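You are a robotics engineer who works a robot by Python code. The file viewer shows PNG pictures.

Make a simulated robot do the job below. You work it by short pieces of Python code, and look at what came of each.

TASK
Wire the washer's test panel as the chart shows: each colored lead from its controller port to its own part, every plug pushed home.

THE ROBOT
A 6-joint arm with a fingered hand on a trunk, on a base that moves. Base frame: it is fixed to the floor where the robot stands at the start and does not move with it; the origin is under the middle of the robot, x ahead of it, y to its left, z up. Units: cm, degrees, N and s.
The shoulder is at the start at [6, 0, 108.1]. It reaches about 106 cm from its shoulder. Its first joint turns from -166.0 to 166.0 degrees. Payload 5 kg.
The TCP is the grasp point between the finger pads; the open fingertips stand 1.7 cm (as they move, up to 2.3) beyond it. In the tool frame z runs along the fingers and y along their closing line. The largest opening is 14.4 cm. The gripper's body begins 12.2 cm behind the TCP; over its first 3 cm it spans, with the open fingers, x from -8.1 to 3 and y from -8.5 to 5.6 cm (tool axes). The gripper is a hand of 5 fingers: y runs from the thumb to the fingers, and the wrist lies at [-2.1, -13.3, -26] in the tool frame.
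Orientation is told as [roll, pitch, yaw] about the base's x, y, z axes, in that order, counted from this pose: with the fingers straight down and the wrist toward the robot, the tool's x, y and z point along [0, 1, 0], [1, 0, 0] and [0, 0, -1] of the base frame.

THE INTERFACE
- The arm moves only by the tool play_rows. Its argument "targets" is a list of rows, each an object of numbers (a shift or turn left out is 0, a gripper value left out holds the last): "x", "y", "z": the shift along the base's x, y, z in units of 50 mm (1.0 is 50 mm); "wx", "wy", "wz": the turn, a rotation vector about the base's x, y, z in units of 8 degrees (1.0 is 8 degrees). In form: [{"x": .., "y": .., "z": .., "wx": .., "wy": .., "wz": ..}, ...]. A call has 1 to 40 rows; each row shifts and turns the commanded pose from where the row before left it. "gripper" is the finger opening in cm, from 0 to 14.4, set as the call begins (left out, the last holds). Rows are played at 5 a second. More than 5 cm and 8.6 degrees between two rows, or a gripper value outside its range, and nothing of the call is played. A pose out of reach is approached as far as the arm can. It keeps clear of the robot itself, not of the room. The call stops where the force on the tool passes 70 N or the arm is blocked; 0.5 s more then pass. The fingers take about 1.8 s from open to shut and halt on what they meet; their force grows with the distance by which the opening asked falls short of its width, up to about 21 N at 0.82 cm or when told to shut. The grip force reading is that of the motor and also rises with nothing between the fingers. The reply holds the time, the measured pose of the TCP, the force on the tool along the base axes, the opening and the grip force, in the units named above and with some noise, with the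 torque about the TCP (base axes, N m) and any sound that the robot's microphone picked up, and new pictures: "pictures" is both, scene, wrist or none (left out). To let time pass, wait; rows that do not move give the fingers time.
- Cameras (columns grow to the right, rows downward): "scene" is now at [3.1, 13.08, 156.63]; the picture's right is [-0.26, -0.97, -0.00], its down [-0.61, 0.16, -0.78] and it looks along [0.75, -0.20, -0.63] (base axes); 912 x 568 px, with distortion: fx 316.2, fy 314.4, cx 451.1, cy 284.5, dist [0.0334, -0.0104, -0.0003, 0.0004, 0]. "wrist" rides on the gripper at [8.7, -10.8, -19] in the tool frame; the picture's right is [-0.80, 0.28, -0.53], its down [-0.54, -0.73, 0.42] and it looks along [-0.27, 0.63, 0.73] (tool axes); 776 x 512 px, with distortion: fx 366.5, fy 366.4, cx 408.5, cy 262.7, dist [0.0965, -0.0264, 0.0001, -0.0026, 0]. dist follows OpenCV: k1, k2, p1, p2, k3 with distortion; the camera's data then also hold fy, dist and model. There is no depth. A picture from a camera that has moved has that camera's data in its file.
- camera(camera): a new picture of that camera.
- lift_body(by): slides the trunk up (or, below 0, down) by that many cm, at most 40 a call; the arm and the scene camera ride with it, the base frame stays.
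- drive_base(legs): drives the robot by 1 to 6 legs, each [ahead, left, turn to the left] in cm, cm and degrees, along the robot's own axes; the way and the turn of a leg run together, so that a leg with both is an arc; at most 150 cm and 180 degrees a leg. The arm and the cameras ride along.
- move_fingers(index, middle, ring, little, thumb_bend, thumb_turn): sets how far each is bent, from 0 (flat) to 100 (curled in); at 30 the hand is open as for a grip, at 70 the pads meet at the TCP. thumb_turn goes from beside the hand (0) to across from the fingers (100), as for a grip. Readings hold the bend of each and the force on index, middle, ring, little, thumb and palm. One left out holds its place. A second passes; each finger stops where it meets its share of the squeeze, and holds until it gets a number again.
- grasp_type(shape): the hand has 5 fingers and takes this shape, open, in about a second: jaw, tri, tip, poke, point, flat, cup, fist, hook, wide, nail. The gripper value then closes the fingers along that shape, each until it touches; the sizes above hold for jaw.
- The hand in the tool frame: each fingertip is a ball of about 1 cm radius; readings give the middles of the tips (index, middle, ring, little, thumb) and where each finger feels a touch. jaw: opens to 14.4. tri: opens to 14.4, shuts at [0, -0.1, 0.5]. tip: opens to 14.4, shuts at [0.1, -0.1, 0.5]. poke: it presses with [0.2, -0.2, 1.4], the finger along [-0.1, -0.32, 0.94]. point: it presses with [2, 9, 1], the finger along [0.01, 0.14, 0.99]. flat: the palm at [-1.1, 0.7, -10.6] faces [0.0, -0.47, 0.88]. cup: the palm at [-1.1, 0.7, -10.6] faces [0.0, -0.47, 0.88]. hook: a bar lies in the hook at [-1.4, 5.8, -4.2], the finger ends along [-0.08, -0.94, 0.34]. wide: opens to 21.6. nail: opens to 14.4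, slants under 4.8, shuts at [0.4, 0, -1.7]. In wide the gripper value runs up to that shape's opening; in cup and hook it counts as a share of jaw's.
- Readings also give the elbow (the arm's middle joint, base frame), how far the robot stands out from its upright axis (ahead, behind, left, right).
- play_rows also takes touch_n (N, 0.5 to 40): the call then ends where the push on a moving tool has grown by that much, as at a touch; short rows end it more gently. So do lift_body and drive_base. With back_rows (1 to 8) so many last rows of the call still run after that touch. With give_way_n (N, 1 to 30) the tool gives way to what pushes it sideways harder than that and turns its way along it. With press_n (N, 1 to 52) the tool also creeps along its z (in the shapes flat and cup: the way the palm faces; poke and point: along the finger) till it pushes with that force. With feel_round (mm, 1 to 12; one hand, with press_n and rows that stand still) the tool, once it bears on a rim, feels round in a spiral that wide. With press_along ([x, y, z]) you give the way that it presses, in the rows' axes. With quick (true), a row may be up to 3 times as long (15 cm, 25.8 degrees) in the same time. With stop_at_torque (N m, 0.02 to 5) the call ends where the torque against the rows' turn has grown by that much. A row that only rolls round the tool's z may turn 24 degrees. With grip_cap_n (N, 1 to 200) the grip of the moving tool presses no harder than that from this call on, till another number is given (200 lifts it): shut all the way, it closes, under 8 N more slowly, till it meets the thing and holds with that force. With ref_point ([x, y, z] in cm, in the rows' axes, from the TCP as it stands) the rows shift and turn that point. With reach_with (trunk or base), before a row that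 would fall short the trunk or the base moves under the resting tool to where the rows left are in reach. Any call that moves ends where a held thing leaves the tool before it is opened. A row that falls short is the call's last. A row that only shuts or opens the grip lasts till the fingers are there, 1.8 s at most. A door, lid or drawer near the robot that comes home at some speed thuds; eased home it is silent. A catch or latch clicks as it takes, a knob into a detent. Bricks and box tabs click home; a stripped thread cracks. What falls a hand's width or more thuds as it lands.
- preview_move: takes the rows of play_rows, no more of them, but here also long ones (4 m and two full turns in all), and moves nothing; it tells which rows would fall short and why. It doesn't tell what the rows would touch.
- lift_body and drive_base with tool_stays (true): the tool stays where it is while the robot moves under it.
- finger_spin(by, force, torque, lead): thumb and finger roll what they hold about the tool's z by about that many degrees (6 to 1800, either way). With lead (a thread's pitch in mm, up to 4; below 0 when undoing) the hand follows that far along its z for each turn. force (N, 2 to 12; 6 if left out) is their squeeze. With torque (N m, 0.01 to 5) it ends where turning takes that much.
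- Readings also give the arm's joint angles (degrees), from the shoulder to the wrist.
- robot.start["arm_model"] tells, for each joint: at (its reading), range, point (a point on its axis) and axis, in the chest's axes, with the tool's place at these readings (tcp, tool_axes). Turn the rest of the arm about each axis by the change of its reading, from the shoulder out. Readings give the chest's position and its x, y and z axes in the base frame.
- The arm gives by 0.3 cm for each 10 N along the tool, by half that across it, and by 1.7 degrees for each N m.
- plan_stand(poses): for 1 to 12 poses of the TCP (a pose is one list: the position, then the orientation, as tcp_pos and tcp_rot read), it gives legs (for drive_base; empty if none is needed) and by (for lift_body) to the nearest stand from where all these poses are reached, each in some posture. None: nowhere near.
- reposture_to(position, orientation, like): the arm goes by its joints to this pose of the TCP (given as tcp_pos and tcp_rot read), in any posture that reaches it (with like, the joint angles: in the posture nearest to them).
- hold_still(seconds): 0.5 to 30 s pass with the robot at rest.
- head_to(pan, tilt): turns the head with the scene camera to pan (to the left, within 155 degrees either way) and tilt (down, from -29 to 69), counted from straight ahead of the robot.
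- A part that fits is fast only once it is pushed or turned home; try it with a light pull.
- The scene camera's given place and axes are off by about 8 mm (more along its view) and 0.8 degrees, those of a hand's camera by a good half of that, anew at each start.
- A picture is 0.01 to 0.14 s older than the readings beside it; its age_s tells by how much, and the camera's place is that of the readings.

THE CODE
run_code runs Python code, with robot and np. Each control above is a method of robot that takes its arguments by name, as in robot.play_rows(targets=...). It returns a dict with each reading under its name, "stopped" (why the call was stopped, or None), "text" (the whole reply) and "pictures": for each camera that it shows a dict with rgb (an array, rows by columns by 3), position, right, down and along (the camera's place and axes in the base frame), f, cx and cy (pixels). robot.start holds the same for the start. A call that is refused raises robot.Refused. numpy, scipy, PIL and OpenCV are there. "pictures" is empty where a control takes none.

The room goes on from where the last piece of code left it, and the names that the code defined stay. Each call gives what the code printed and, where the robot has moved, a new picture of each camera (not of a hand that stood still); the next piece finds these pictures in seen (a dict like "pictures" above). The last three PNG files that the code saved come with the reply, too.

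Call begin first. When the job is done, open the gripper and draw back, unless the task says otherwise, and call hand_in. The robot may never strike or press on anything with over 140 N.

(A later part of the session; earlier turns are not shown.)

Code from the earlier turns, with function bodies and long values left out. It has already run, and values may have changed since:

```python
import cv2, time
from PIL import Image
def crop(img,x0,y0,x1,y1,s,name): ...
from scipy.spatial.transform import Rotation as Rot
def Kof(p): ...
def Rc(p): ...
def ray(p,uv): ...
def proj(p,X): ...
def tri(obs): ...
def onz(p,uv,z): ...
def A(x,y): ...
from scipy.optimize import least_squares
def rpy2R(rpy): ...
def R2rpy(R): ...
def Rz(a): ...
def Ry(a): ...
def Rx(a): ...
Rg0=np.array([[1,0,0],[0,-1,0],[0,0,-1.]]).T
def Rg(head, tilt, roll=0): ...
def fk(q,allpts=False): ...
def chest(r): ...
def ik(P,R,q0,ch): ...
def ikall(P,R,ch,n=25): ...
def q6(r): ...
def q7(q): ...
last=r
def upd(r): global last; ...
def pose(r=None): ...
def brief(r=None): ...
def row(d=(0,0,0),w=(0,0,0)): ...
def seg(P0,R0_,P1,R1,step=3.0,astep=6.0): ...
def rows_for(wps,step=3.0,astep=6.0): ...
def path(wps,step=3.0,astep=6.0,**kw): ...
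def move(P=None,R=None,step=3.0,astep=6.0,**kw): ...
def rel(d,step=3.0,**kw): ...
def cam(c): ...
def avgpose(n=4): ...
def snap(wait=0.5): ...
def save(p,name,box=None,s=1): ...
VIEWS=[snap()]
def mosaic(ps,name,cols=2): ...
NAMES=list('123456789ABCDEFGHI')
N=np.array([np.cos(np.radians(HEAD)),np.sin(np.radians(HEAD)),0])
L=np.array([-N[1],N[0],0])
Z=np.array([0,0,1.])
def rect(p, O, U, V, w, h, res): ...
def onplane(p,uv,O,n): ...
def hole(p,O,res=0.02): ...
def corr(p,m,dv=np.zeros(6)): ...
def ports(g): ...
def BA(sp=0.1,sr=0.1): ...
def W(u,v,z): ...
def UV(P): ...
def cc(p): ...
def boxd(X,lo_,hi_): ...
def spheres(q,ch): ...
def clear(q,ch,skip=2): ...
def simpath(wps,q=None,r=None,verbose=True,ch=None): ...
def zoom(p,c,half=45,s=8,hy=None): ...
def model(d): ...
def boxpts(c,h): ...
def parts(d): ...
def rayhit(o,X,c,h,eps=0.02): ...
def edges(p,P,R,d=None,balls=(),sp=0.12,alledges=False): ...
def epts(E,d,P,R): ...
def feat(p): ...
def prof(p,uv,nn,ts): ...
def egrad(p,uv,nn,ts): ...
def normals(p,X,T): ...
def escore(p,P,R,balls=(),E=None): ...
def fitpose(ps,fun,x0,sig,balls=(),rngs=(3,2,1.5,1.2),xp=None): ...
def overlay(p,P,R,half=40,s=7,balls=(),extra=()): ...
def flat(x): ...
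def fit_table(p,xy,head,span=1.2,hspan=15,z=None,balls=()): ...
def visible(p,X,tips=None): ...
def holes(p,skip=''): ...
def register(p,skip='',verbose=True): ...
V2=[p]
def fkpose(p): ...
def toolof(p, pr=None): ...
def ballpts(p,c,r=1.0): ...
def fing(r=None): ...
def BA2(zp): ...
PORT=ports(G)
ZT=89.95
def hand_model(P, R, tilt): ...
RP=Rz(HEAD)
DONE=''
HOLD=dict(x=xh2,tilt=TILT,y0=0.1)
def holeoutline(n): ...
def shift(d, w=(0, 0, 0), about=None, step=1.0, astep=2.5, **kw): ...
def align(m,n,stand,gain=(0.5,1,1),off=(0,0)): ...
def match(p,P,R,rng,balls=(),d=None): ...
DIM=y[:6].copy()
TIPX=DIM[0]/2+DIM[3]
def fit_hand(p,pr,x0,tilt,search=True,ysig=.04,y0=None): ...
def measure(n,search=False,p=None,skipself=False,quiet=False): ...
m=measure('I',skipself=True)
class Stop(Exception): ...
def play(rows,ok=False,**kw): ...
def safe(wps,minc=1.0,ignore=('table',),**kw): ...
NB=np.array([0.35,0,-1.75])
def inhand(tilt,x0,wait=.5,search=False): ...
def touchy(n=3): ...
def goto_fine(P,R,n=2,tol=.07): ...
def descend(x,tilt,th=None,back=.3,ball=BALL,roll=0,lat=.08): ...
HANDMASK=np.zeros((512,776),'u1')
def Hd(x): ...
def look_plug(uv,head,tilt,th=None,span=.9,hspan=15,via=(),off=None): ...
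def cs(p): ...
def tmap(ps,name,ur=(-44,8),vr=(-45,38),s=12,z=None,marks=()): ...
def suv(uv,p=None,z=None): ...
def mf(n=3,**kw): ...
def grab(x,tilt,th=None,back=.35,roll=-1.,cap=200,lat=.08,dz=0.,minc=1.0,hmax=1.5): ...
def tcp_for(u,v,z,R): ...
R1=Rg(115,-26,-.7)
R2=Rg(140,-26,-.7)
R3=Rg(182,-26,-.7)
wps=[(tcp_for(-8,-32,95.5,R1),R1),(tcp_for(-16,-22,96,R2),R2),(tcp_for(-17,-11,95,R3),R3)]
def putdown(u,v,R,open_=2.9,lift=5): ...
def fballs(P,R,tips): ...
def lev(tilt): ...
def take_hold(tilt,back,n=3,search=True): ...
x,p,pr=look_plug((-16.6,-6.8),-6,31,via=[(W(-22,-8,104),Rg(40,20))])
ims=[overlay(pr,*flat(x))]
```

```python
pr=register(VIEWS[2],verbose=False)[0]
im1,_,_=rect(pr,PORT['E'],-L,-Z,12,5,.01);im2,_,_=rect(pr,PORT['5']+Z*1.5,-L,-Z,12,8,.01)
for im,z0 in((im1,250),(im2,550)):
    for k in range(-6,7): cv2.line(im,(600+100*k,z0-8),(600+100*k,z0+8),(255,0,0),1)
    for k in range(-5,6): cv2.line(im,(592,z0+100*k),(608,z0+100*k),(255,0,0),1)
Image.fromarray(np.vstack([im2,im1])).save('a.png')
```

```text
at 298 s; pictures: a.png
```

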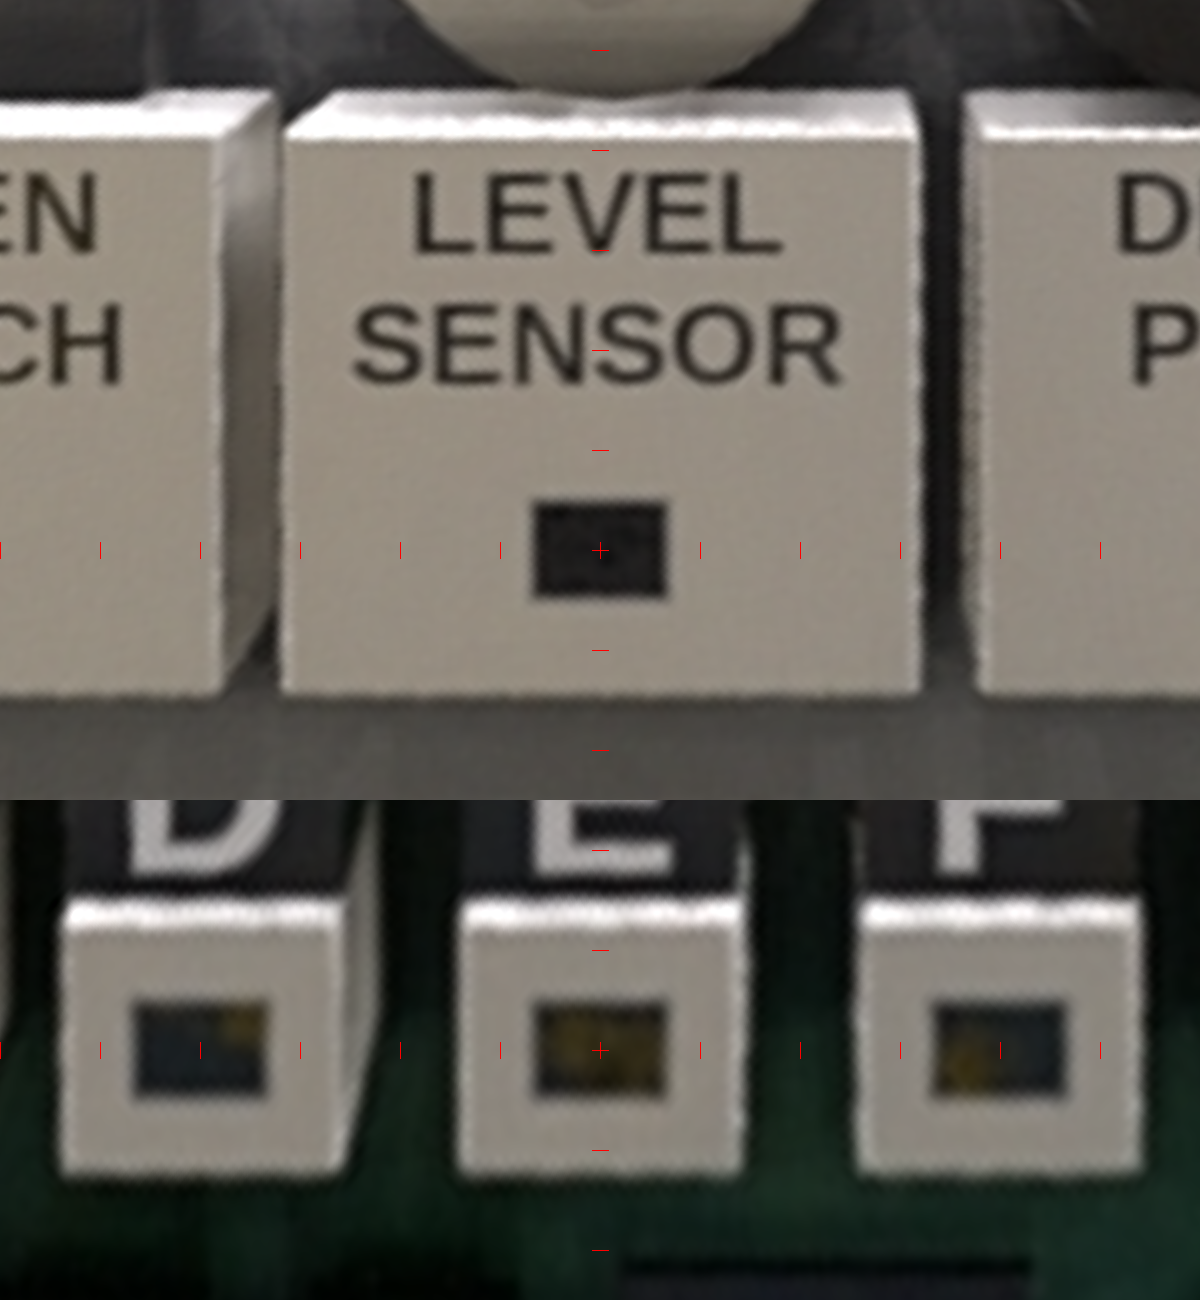

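```python
def rect_edges(c,a,z0,z1,sp):
    out=[]
    for t in np.arange(-a+.15,a-.14,sp): out+=[(c+L*t+Z*z0,L),(c+L*t+Z*z1,L)]
    for t in np.arange(z0+.15,z1-.14,sp): out+=[(c+L*a+Z*t,Z),(c-L*a+Z*t,Z)]
    return out
PE={}
for n in NAMES:
    PE[n]=(rect_edges(PORT[n],.68,-.49,.49,.17),rect_edges(PORT[n],3.2,-1.42,4.12,.5) if n.isdigit() else rect_edges(PORT[n],1.42,-1.22,1.22,.25))
register0=register
def register(p,skip='',verbose=True,dbg=False):
    p=cc(p);feat(p);E=[];wt=[]
    for n in NAMES:
        if n not in skip: E+=PE[n][0];wt+=[1.]*len(PE[n][0])
        E+=PE[n][1];wt+=[.6]*len(PE[n][1])
    X=np.array([e[0] for e in E]);T=np.array([e[1] for e in E]);wt=np.array(wt)
    Xc=(X-p['position'])@Rc(p);ok=(Xc[:,2]>3)&(np.hypot(Xc[:,0],Xc[:,1])<1.35*Xc[:,2])&(np.linalg.norm(Xc,axis=1)<50)
    X,T,wt=X[ok],T[ok],wt[ok]
    if len(X)<60: return p,None
    uv=proj(p,X);ok=(uv[:,0]>8)&(uv[:,0]<768)&(uv[:,1]>8)&(uv[:,1]<504)
    X,T,wt,uv=X[ok],T[ok],wt[ok],uv[ok];ok=HANDMASK[uv[:,1].astype(int),uv[:,0].astype(int)]==0;X,T,wt=X[ok],T[ok],wt[ok]
    if len(X)<60: return p,None
    z6=np.zeros(6);best=[]
    for a in np.arange(-.2,.21,.1):
        for b in np.arange(-.2,.21,.1):
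            dv=np.r_[a*p['right']+b*p['down'],0,0,0];q=corr(p,z6,dv);best.append(((np.sqrt(egrad(q,*normals(q,X,T),np.array([0.]))[:,0])*wt).mean(),tuple(dv)))
    dv=np.array(max(best)[1])
    for rng in (2.,1.4,1.2):
        q=corr(p,z6,dv);uv,nn=normals(q,X,T);ts=np.arange(-rng,rng+.01,.2);g=egrad(q,uv,nn,ts);i=(g*np.exp(-.5*(ts/rng)**2)).argmax(1);pk=g[np.arange(len(i)),i]
        wg=np.clip(g-.7*pk[:,None],0,None)*(np.abs(ts[None]-ts[i][:,None])<1.2);t=(wg*ts).sum(1)/(wg.sum(1)+1e-9);w=np.clip(pk/8,0,1)*(i>0)*(i<len(ts)-1)*wt;M=uv+nn*t[:,None]
        s=least_squares(lambda dv:np.r_[((proj(corr(p,z6,dv),X)-M)*nn).sum(1)*w/.6,dv[:3]/.08,dv[3:]/.07],dv,loss='soft_l1');dv=s.x
    q=corr(p,z6,dv)
    if verbose: print('reg n',len(X),'dNLZ',np.array([dv[:3]@N,dv[:3]@L,dv[2]]),dv[3:],'med px %.2f'%(np.median(np.abs(s.fun[:-6][w>.3]/w[w>.3]))*.6))
    if dbg:
        im=cv2.resize(p['rgb'],None,fx=2,fy=2,interpolation=cv2.INTER_CUBIC)
        for u in proj(q,X): cv2.circle(im,tuple(np.round(u*2+.5).astype(int).tolist()),1,(255,0,255),-1)
        return q,dv,im
    return q,dv
for p_ in V2[:4]+[m['p']]: register0(p_);register(p_)
def preinsert(n,stand=3.0):
    x=HOLD['x'];Rh=Rot.from_euler('xyz',x[3:6]*np.array([.5,1,1]),degrees=True).as_matrix();Rl=RP@Rh.T
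    tipl=x[:3]+Rh[:,0]*TIPX;return PORT[n]-stand*N-Rl@tipl,Rl@lev(HOLD['tilt'])
P1,R1=preinsert('I',1.5)
safe([(pose()[0]+[0,0,6],None),(P1-6*N,R1),(P1,R1)],step=1.5,astep=4)
T=touchy(3);print(lev(31)@T.mean(0));m=measure('I');mosaic([m['im']],'a.png',1);print(clear(q6(last),chest(last))[:3])
```

```text
reg 3456789ABCDEFGHI dNLZ [0.04 0.03 0.05] [ 0.03  0.02 -0.07] rms px 0.06
reg n 725 dNLZ [0.02 0.05 0.04] [-0.   -0.02 -0.09] med px 0.15
reg 12345678ABCDEF dNLZ [ 0.02  0.01 -0.01] [-0.01 -0.   -0.01] rms px 0.04
reg n 928 dNLZ [-0.02  0.01 -0.01] [-0.   -0.04 -0.01] med px 0.17
reg 12345A dNLZ [-0.04  0.03 -0.1 ] [-0.01 -0.03 -0.05] rms px 0.06
reg n 351 dNLZ [-0.07  0.03 -0.09] [-0.01 -0.05 -0.05] med px 0.24
reg 12345AB dNLZ [-0.   -0.04 -0.06] [-0.01 -0.01  0.  ] rms px 0.04
reg n 390 dNLZ [-0.04 -0.03 -0.03] [-0.02 -0.01 -0.03] med px 0.27
reg 6789GHI dNLZ [ 0.    0.02 -0.02] [ 0.07 -0.01 -0.04] rms px 0.15
reg n 435 dNLZ [-0.02 -0.01 -0.02] [ 0.09 -0.04 -0.01] med px 0.36
[-0.5   0.17  0.77]
  meas I tip [-1.31 -0.23 -0.28] rpy [-3.7 -5.8 -2. ] hand [ 0.12  0.1   0.4  -2.88 -3.83 -1.84] e 0.23  gf 8.9 F [0.  0.  0.3]
[(3.3, 'low', 'h2'), (4.4, 'parts', 'h16'), (5.8, 'plate', 'h2')]
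at 304 s; pictures: scene, wrist, a.png
```

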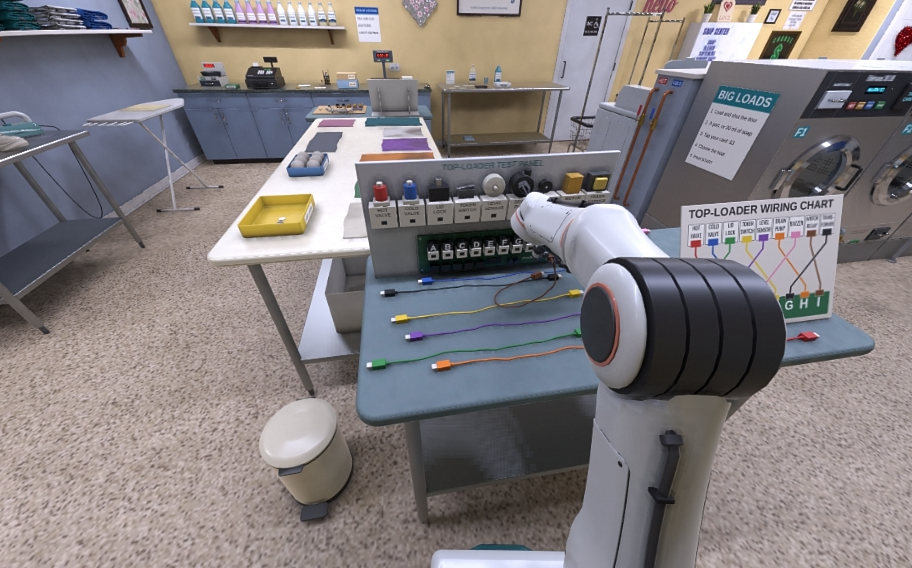

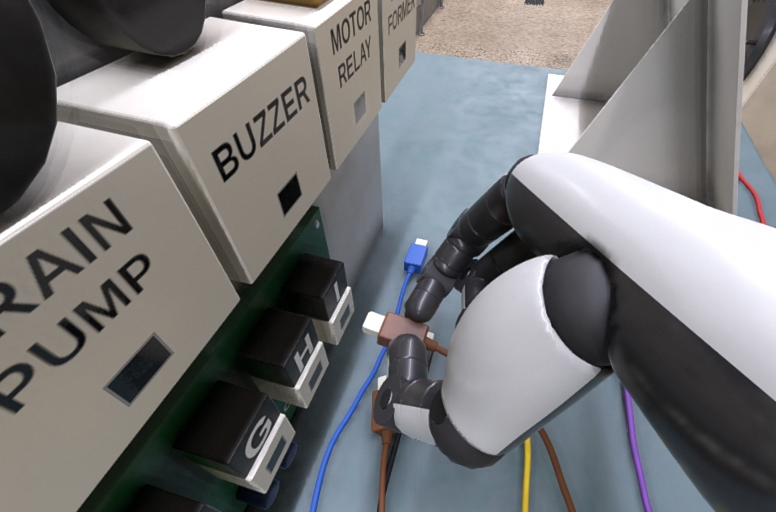

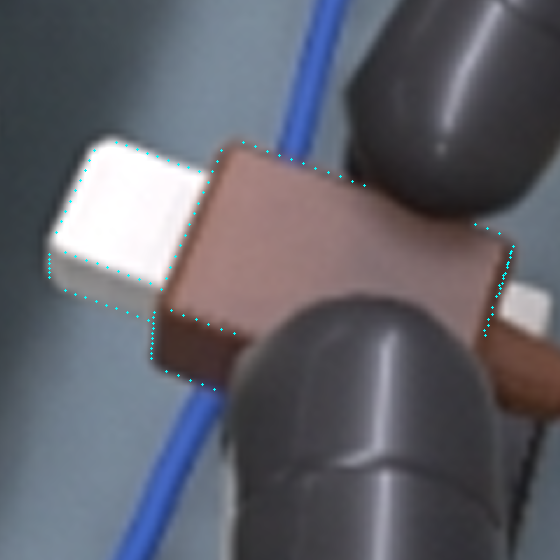

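```python
def upd_y(n=3):
    T=touchy(n)
    if T is None: raise Stop('no hold')
    c=lev(HOLD['tilt'])@T.mean(0);HOLD['y0']=float(c[1]);HOLD['c']=c;return c
print(upd_y(4));fing();m=measure('I')
align(m,'I',.9,gain=(.6,1,1));print(upd_y(4));m=measure('I');ims=[m['im']]
align(m,'I',.4,gain=(0,.6,.6));m=measure('I');ims.append(m['im']);mosaic(ims,'a.png');print(clear(q6(last),chest(last))[:3]);brief()
```

```text
[-0.52  0.21  0.76]
   ff [8.1, 0.0, 0.0, 0.0, 8.3, 0.1] touch [[-0.1, 0.58, -0.78], None, None, None, [0.01, -1.05, -1.01]] tips [0.38, 1.48, -1.5] [0.39, -1.7, -1.76]
  meas I tip [-1.36 -0.11 -0.08] rpy [-3.8 -5.5 -2. ] hand [ 0.08  0.21  0.62 -2.96 -3.55 -1.79] e 0.19  gf 9.5 F [ 0.4  0.2 -0.1]
[-0.47  0.2   0.7 ]
  meas I tip [-0.95  0.09  0.  ] rpy [-2.1 -0.8 -0.3] hand [ 0.09  0.2   0.58 -2.95 -4.2  -1.97] e 0.21  gf 9.5 F [ 0.1  0.1 -0.6]
  meas I tip [-0.37  0.06 -0.05] rpy [-2.9 -0.1 -0.7] hand [ 0.1   0.2   0.48 -3.88 -4.09 -2.46] e 0.18  gf 9.7 F [ 0.  -0.4 -0. ]
[(1.7, 'parts', 'h16'), (2.4, 'low', 'h2'), (4.2, 'plate', 'h16')]
t 311.1 P [91.23, -7.51, 97.93] rot [27.0, 1.3, -78.1] F [0.12, -0.4, -0.04] w 0.92 gf 9.7 q [1.7, 21.3, 0.0, 84.2, -55.5, 56.1, 91.6] stop None {}
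at 311 s; pictures: scene, wrist, a.png
```

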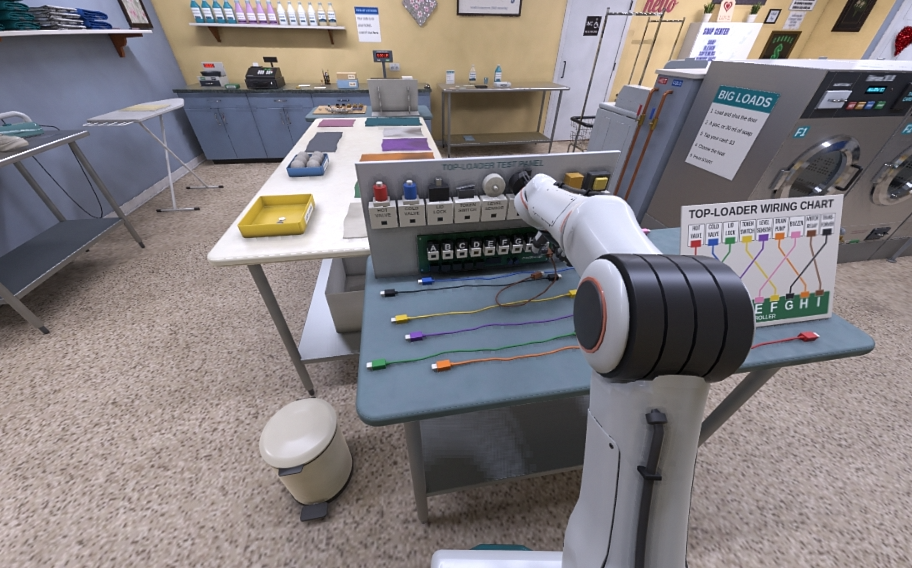

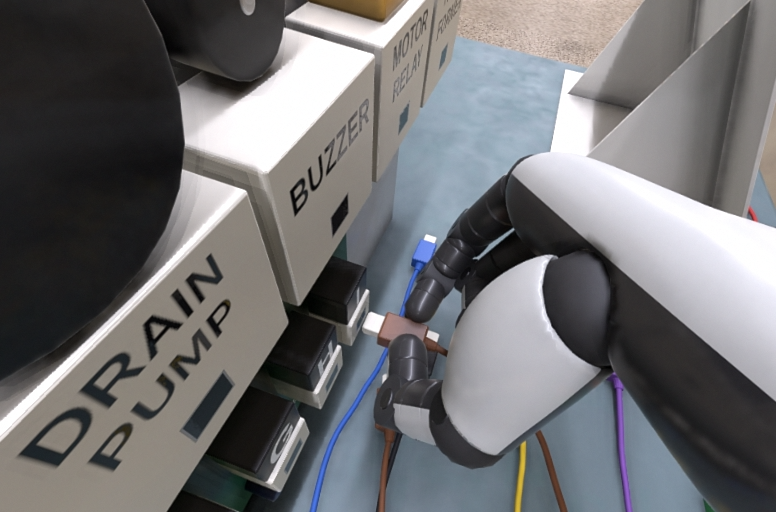

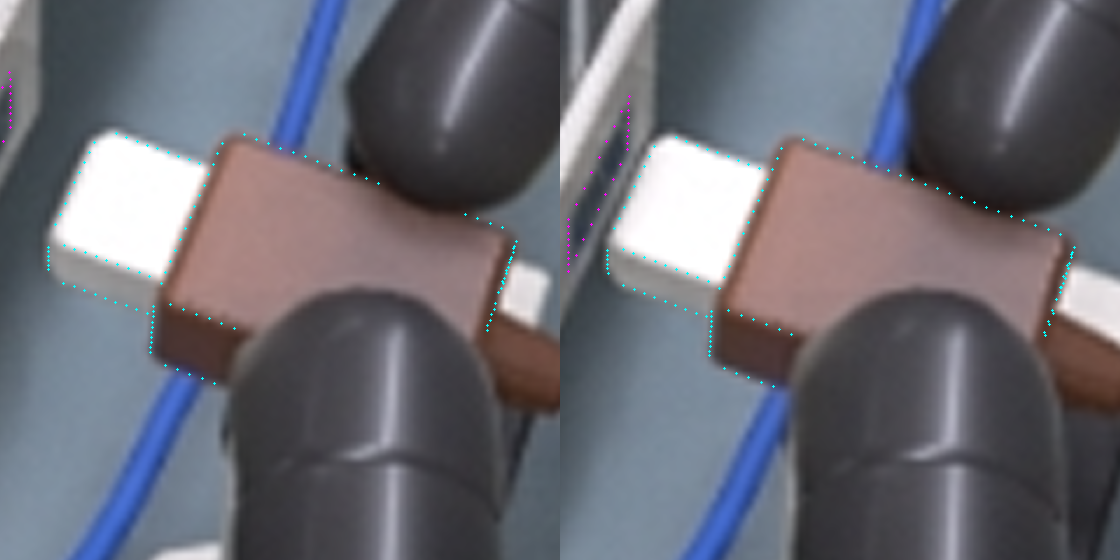

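```python
def st(tag=''):
    p=snap();pr,_=register(p,skip=DONE+CUR,verbose=False);P,R=toolof(p,pr);x=HOLD['x'];Pp,Rp=hand_model(P,R,HOLD['tilt'])(x);d=Pp+Rp[:,0]*TIPX-PORT[CUR]
    print(tag,'tip(rigid)',np.array([d@N,d@L,d[2]]),'F',(RP.T@np.array(last['mean force'])).round(1),'M',last['moment'],'gf',last['grasp_force'],'w',last['width'],[l for l in last['text'].split('\n') if 'sound' in l or 'click' in l]);return p
CUR='I'
r=rel(N*1.1,step=.06,touch_n=3);print(r['stopped'],[k for k in r.keys()][-6:]);p=st();fing()
mosaic([zoom(p,(385,325),45,8)],'a.png',1)
```

```text
stopped in row 11: the force on the tool changed by as much as was asked; the commanded pose now lies on the row's line, as far along as the tool got ['stands out', 'chest position', 'chest axes', 'head pan, tilt', 'stopped in row 11', 'pictures']
 tip(rigid) [ 0.17 -0.01 -0.07] F [-0.5 -0.9  0. ] M [-0.03, 0.01, 0.0] gf 9.5 w 0.98 []
   ff [8.9, 0.0, 0.0, 0.0, 8.2, 0.1] touch [[-0.13, 0.74, -0.82], None, None, None, [-0.14, -0.96, -0.75]] tips [0.44, 1.49, -1.59] [0.27, -1.81, -1.86]
at 314 s; pictures: scene, wrist, a.png
```

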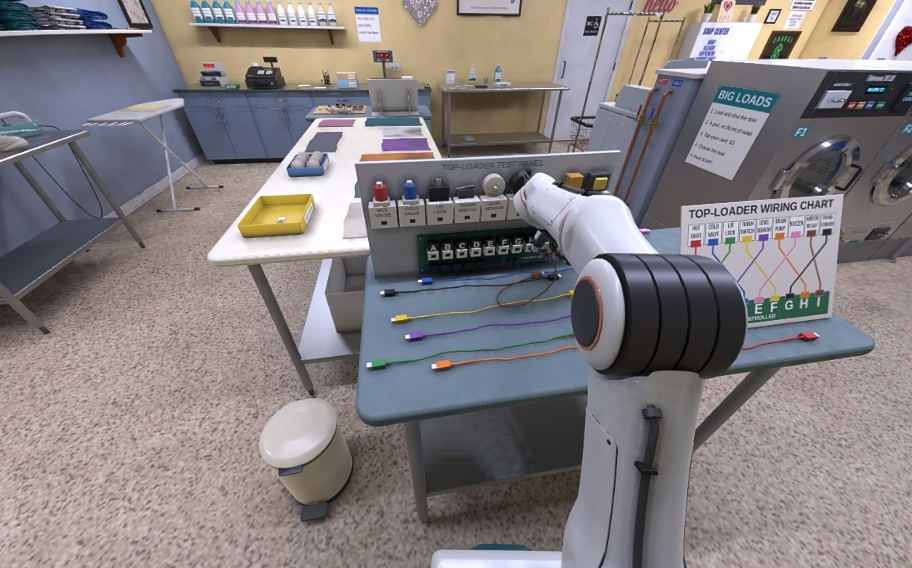

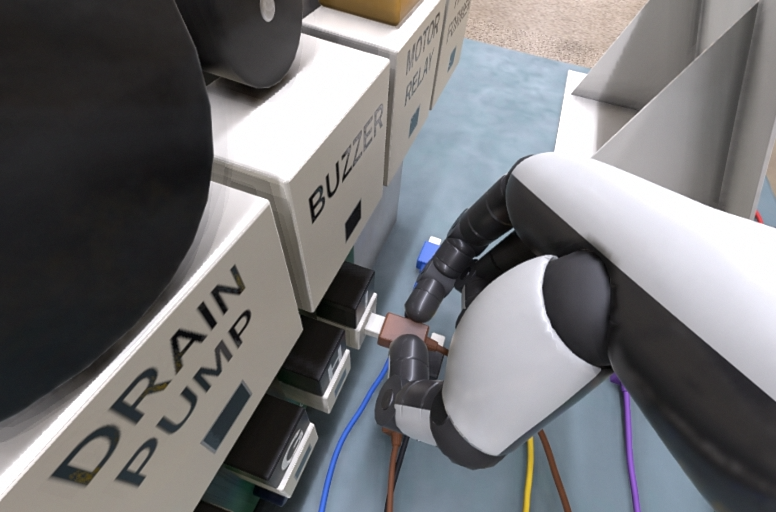

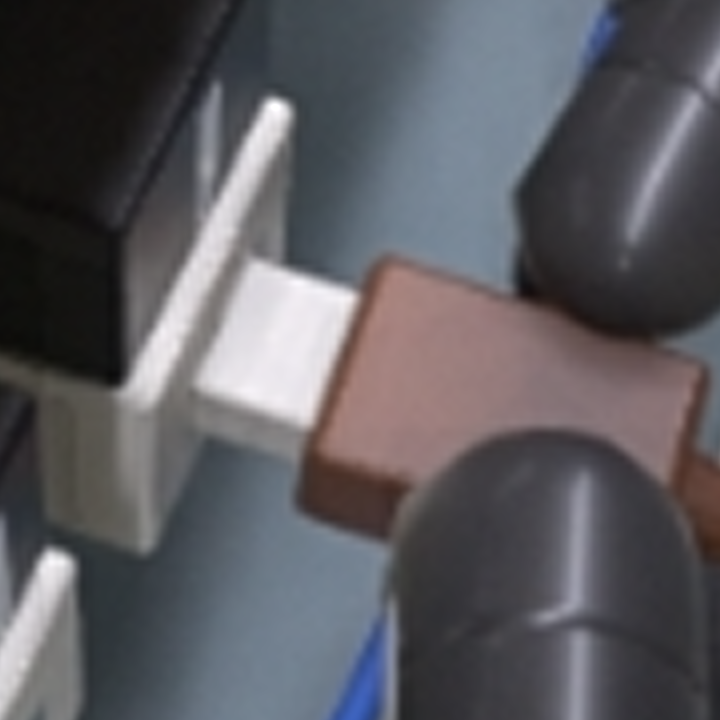

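```python
for i in range(8):
    F=RP.T@np.array(last['mean force']);d=np.array([.15,np.clip(F[1]*.03,-.06,.06),np.clip(F[2]*.03,-.06,.06)])
    r=play([row(RP@d/2)]*2+[row()]);extra=[l for l in r['text'].split('\n') if not any(l.startswith(k) for k in ('time_s','tcp_','contact','moment','width','grasp_f','shape','bend','finger','touch','joint','elbow','trunk','robot x','stands','chest','head p','mean f'))]
    if extra: print(extra)
    p=st();F=RP.T@np.array(last['mean force'])
    if F[0]<-7: break
fing();mosaic([zoom(p,(385,325),45,8)],'a.png',1)
```

```text
tip(rigid) [ 0.22 -0.13 -0.06] F [-3.4 -1.8 -0.4] M [0.01, 0.01, 0.0] gf 21.3 w 0.99 []
 tip(rigid) [ 0.27 -0.18 -0.09] F [-6.1 -2.1 -0.2] M [0.01, -0.04, -0.01] gf 21.2 w 0.97 []
 tip(rigid) [ 0.4  -0.23 -0.02] F [-9.  -2.1  0.2] M [-0.02, -0.06, 0.02] gf 20.8 w 0.97 []
   ff [19.2, 0.1, 0.0, 0.1, 19.2, 0.0] touch [[0.02, 0.79, -0.66], None, None, None, [-0.24, -1.03, -0.84]] tips [0.47, 1.54, -1.53] [0.26, -1.74, -1.8]
at 319 s; pictures: scene, wrist, a.png
```

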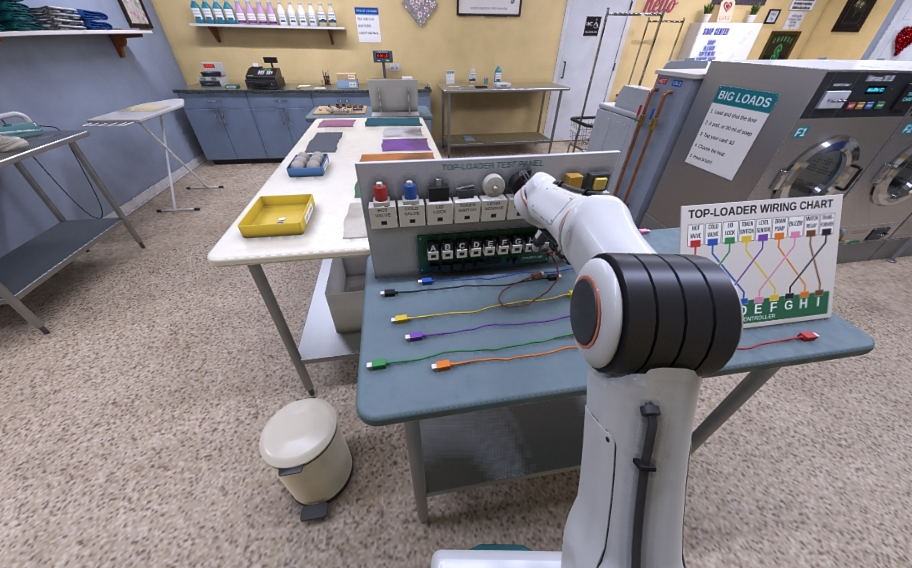

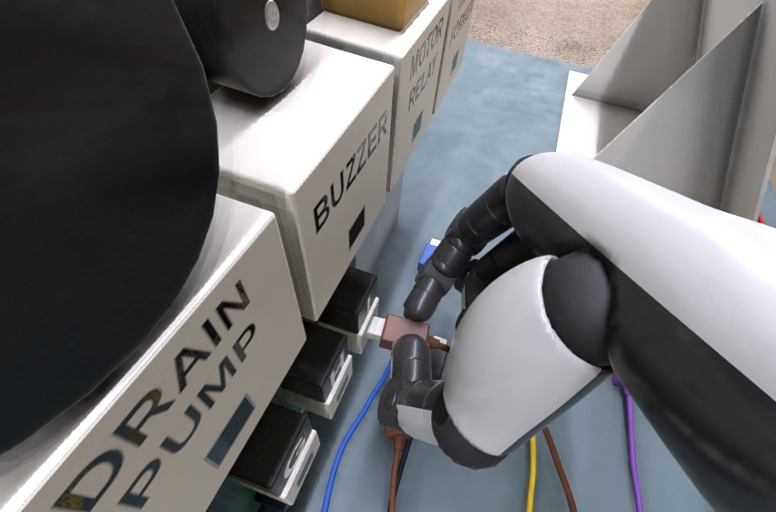

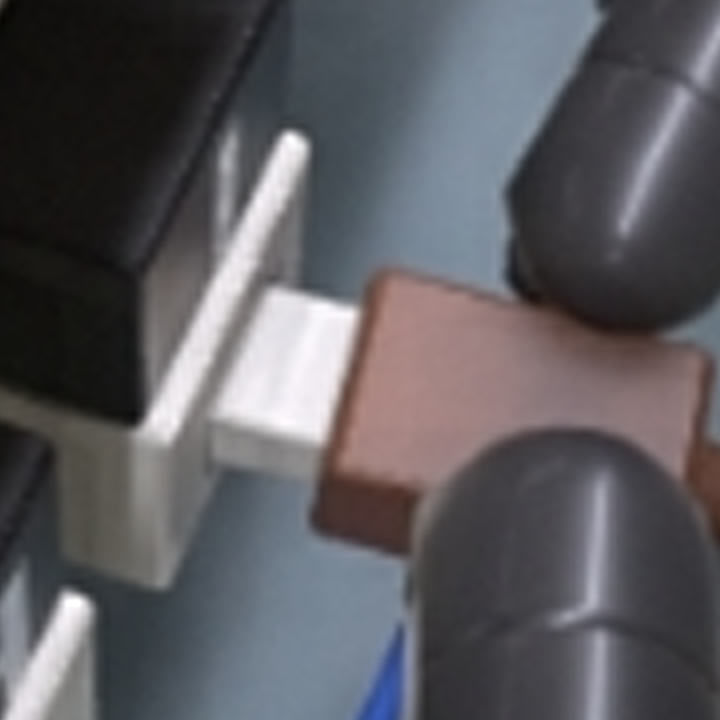

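```python
xkeep=HOLD['x'].copy()
print(upd_y(3));m=measure('I',skipself=True);m=measure('I',p=m['p'],skipself=True)
q,dv,im=register(m['p'],skip='I',dbg=True);Image.fromarray(im[380:1024,400:1000]).save('b.png')
mosaic([overlay(m['pr'],m['Pp'],m['Rp'],half=45,s=10,extra=[holeoutline('I')])],'a.png',1)
```

```text
[-0.49  0.09  0.58]
  meas I tip [ 0.48 -0.08 -0.09] rpy [-0.1 -1.5  2.7] hand [ 0.08  0.09  0.32 -1.57 -5.34  0.97] e 0.17  gf 21.5 F [-5.7  0.1  0. ]
  meas I tip [ 0.5  -0.05 -0.04] rpy [ 0.2 -2.8  3.6] hand [ 0.1   0.09  0.32 -1.42 -6.69  1.84] e 0.20  gf 21.5 F [-5.7  0.1  0. ]
reg n 417 dNLZ [-0.04 -0.12 -0.02] [ 0.15 -0.04  0.02] med px 0.49
at 321 s; pictures: scene, wrist, b.png, a.png
```

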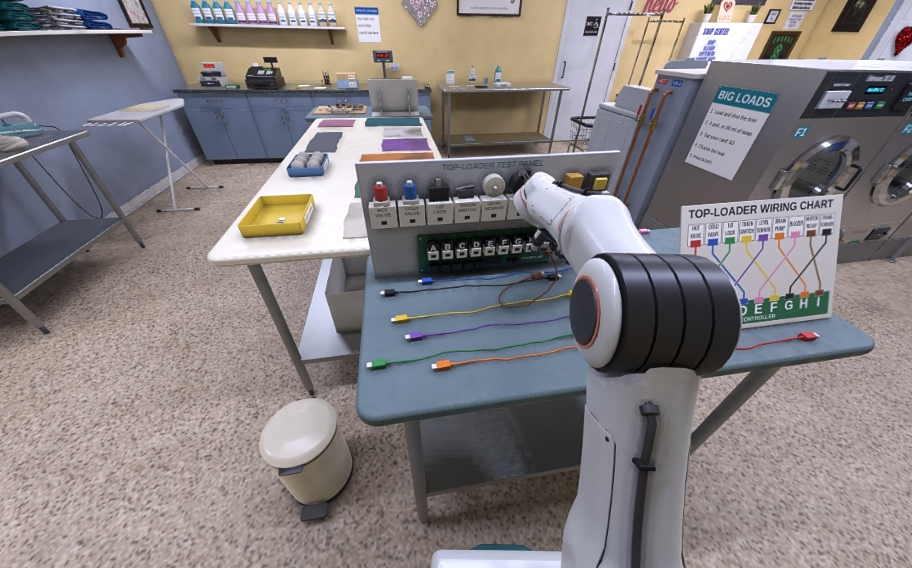

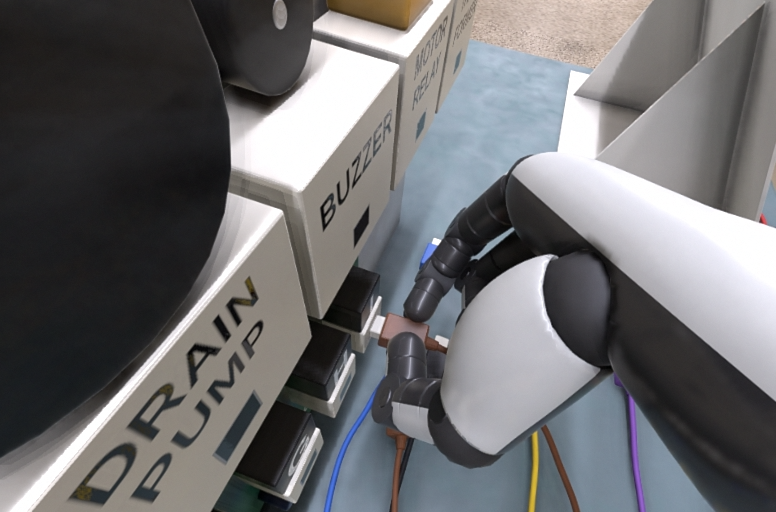

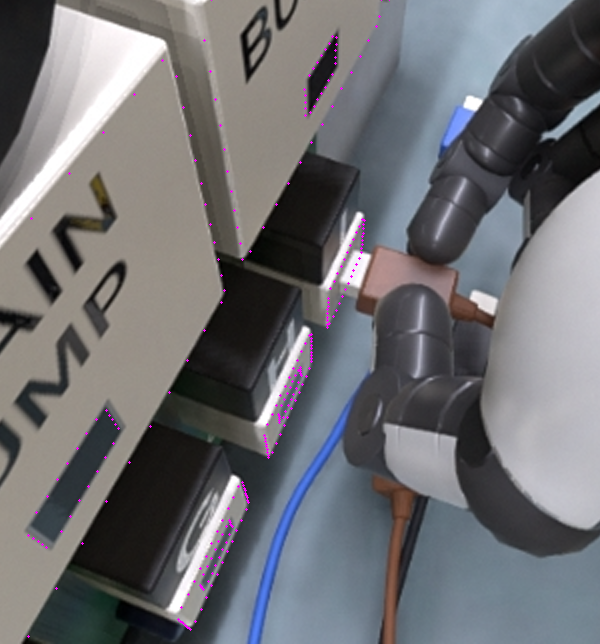

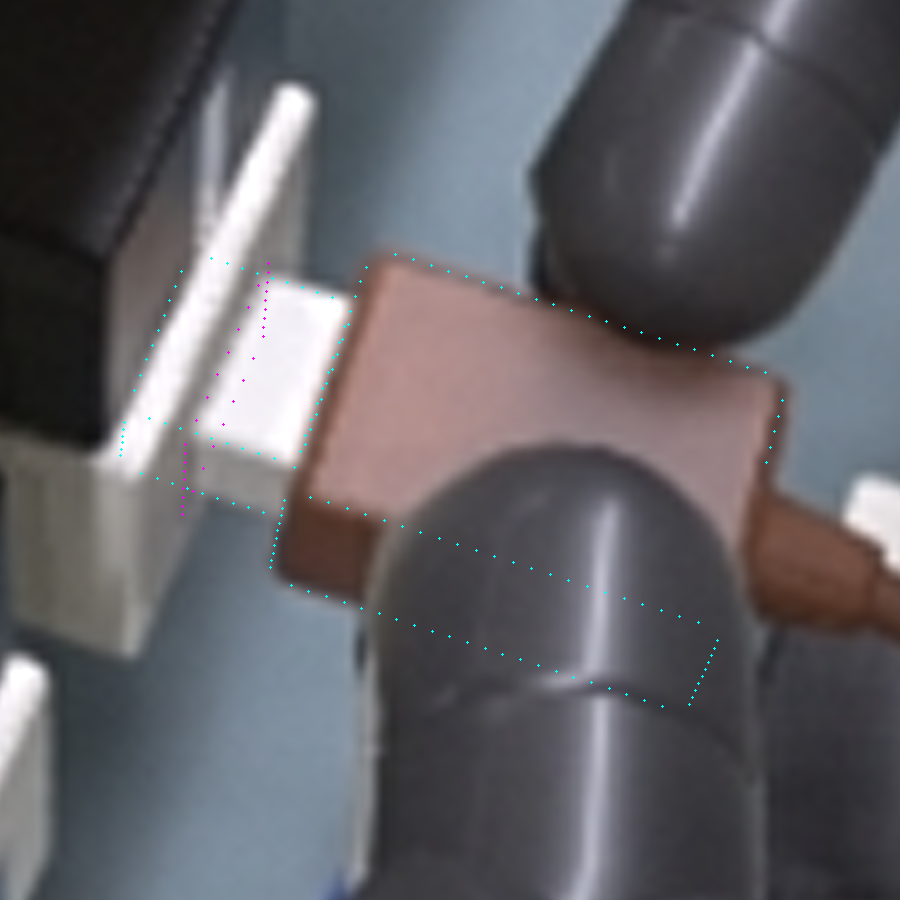

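```python
KNOWN=('time_s','tcp_','contact','moment','width','grasp_f','shape','bend','finger','touch','joint','elbow','trunk','robot x','stands','chest','head p','mean f','stopped in row')
HEARD=[]
def upd(r):
    global last
    if 'tcp_pos' in r: last=r
    ex=[l for l in r['text'].split('\n') if l and not l.startswith(KNOWN)]
    if ex: print('  >>',r.get('time_s'),ex);HEARD.append((r.get('time_s'),ex))
    return r
HOLD['x']=np.array([.1,.09,.36,-1.5,-4.5,-.5])
for i in range(9):
    F=RP.T@np.array(last['mean force']);d=np.array([.15,np.clip(F[1]*.015,-.04,.04),np.clip(F[2]*.015,-.04,.04)])
    r=play([row(RP@d/2)]*2+[row()]*3)
    p=st();F=RP.T@np.array(last['mean force'])
    if F[0]<-14 or HEARD: break
fing();mosaic([zoom(p,(385,325),45,8)],'a.png',1)
```

```text
tip(rigid) [ 0.61 -0.21 -0.14] F [-8.5  0.6  0.7] M [0.03, -0.04, 0.03] gf 20.5 w 0.97 []
 tip(rigid) [ 0.66 -0.19 -0.11] F [-9.7 -0.3  0.2] M [0.02, -0.07, 0.04] gf 21.1 w 0.97 []
 tip(rigid) [ 0.88 -0.13  0.01] F [-7.2 -0.2  1.8] M [0.01, -0.02, 0.02] gf 20.6 w 0.97 []
 tip(rigid) [ 0.97 -0.2  -0.03] F [-8.3 -1.   1.8] M [0.05, -0.03, 0.0] gf 21.0 w 0.99 []
 tip(rigid) [ 1.08 -0.14  0.05] F [-9.4 -0.8  1.8] M [0.07, -0.02, 0.04] gf 20.9 w 0.98 []
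 tip(rigid) [ 1.22 -0.18  0.04] F [-10.    0.1   2.8] M [0.04, -0.03, 0.07] gf 20.7 w 0.99 []
 tip(rigid) [ 1.47 -0.14  0.05] F [-7.1  0.7  1.5] M [0.03, -0.06, 0.03] gf 20.5 w 1.0 []
 tip(rigid) [ 1.47 -0.11  0.24] F [-9.5  1.1  1.7] M [-0.01, -0.05, 0.06] gf 20.9 w 1.02 []
  >> 335.5 ['heard: snap']
 tip(rigid) [ 1.72 -0.11  0.02] F [-9.8 -0.9  2.8] M [0.05, -0.08, 0.0] gf 20.9 w 1.02 []
   ff [18.4, 0.0, 0.1, 0.1, 18.6, 0.1] touch [[0.01, 0.71, -0.83], None, None, None, [-0.1, -1.05, -0.7]] tips [0.6, 1.37, -1.62] [0.37, -1.87, -1.71]
at 336 s; pictures: scene, wrist, a.png
```

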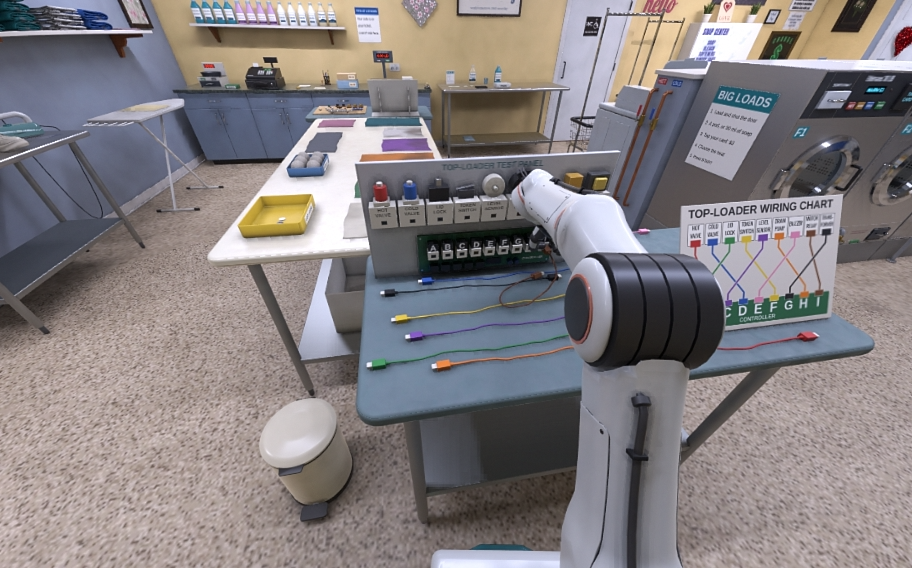

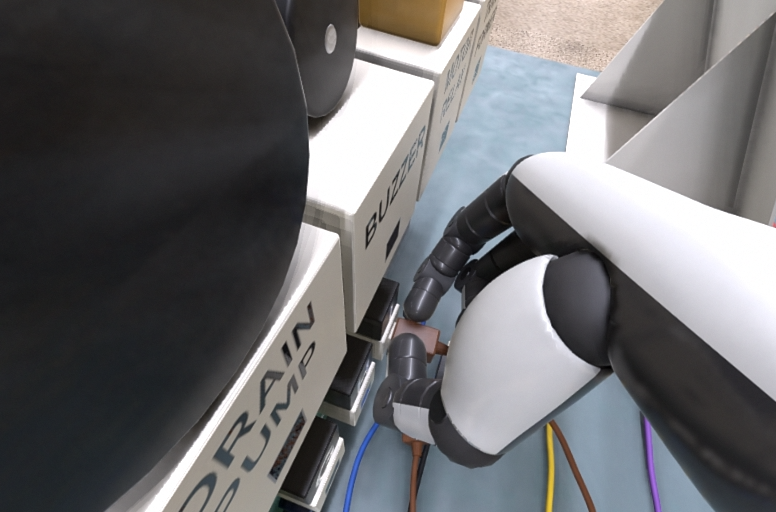

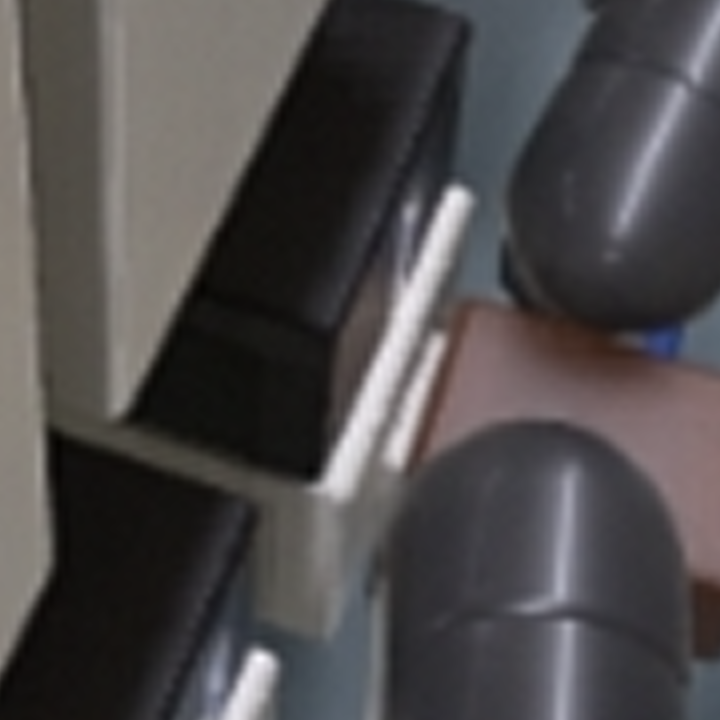

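```python
def release(open_=2.5):
    for i in range(3):
        F=RP.T@mf()
        if abs(F[0])<2: break
        play([row(RP@np.clip(F*np.array([.03,.02,.02]),-.3,.3))])
    play([row()]*4,gripper=open_);F=mf();print(' released F',(RP.T@F).round(1),last['finger forces'])
    play([row(-.25*N+.35*Z)]*2+[row(-.6*N+.5*Z)]*4,touch_n=6)
release();DONE='I'
def seated(n,p=None):
    p=p or snap();pr,_=register(p,skip=DONE,verbose=False);P,R=toolof(p,pr);B=fballs(P,R,p['tips'])
    fun=lambda x:(PORT[n]+RP@x[:3],RP@Rot.from_euler('xyz',x[3:],degrees=True).as_matrix())
    best=max((escore(pr,*fun(np.array([u,0,0,0,0,0])),E=[e for e in edges(pr,*fun(np.array([u,0,0,0,0,0])),None,B,alledges=True) if e[0]==0]),u) for u in np.arange(-2.4,-1.2,.05))
    global edges
    e0=edges;edges=lambda *a,**k:[e for e in e0(*a,**k) if e[0]==0]
    try: x,e=fitpose([pr],fun,[best[1],0,0,0,0,0],np.array([1,.02,.02,2,3,3]),B,rngs=(1.6,1.2,1.2));im=overlay(pr,*fun(x),balls=B,half=36,s=6)
    finally: edges=e0
    print(' port',n,'gap %.2f'%(-x[0]-DIM[0]/2),x[1:],'e %.2f'%e);return im
```

```text
released F [-0.3 -0.2  0.2] [0.0, 0.0, 0.1, 0.0, 0.0, 0.0]
at 342 s; pictures: scene, wrist
```

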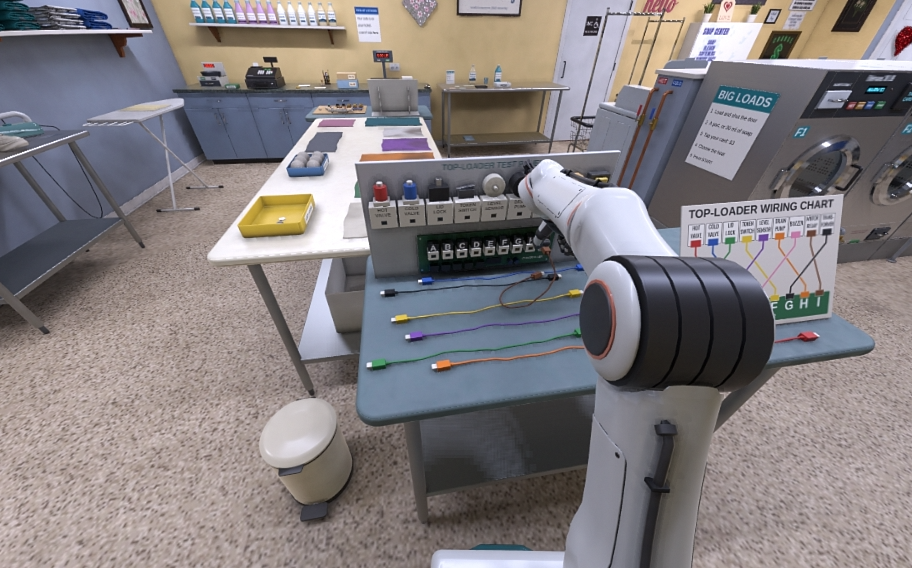

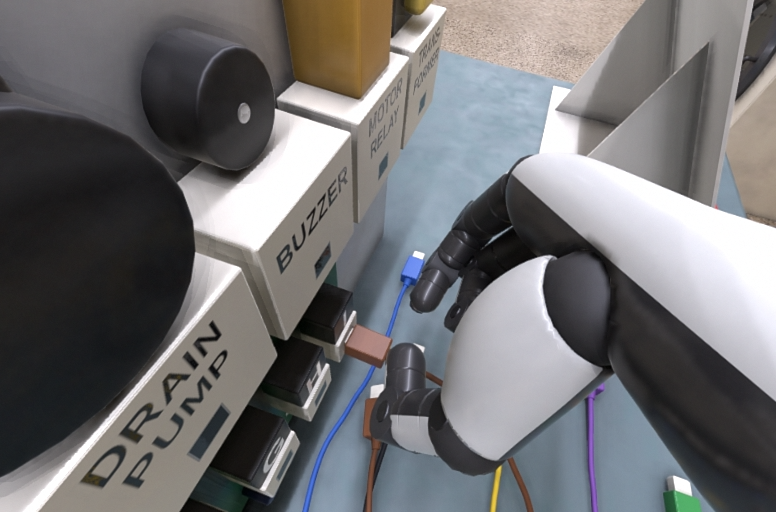

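```python
p=snap();im=seated('I',p);mosaic([im,zoom(p,(365,340),36,6)],'a.png');brief()
```

```text
port I gap 0.16 [ 0.07 -0.01  2.95 -2.61 -1.06] e 0.16
t 342.9 P [90.42, -7.77, 100.76] rot [27.1, 1.3, -78.0] F [-0.4, -0.15, -0.05] w 2.55 gf 0.0 q [2.0, 19.3, 0.0, 83.0, -54.4, 58.9, 87.7] stop None {}
at 343 s; pictures: scene, wrist, a.png
```

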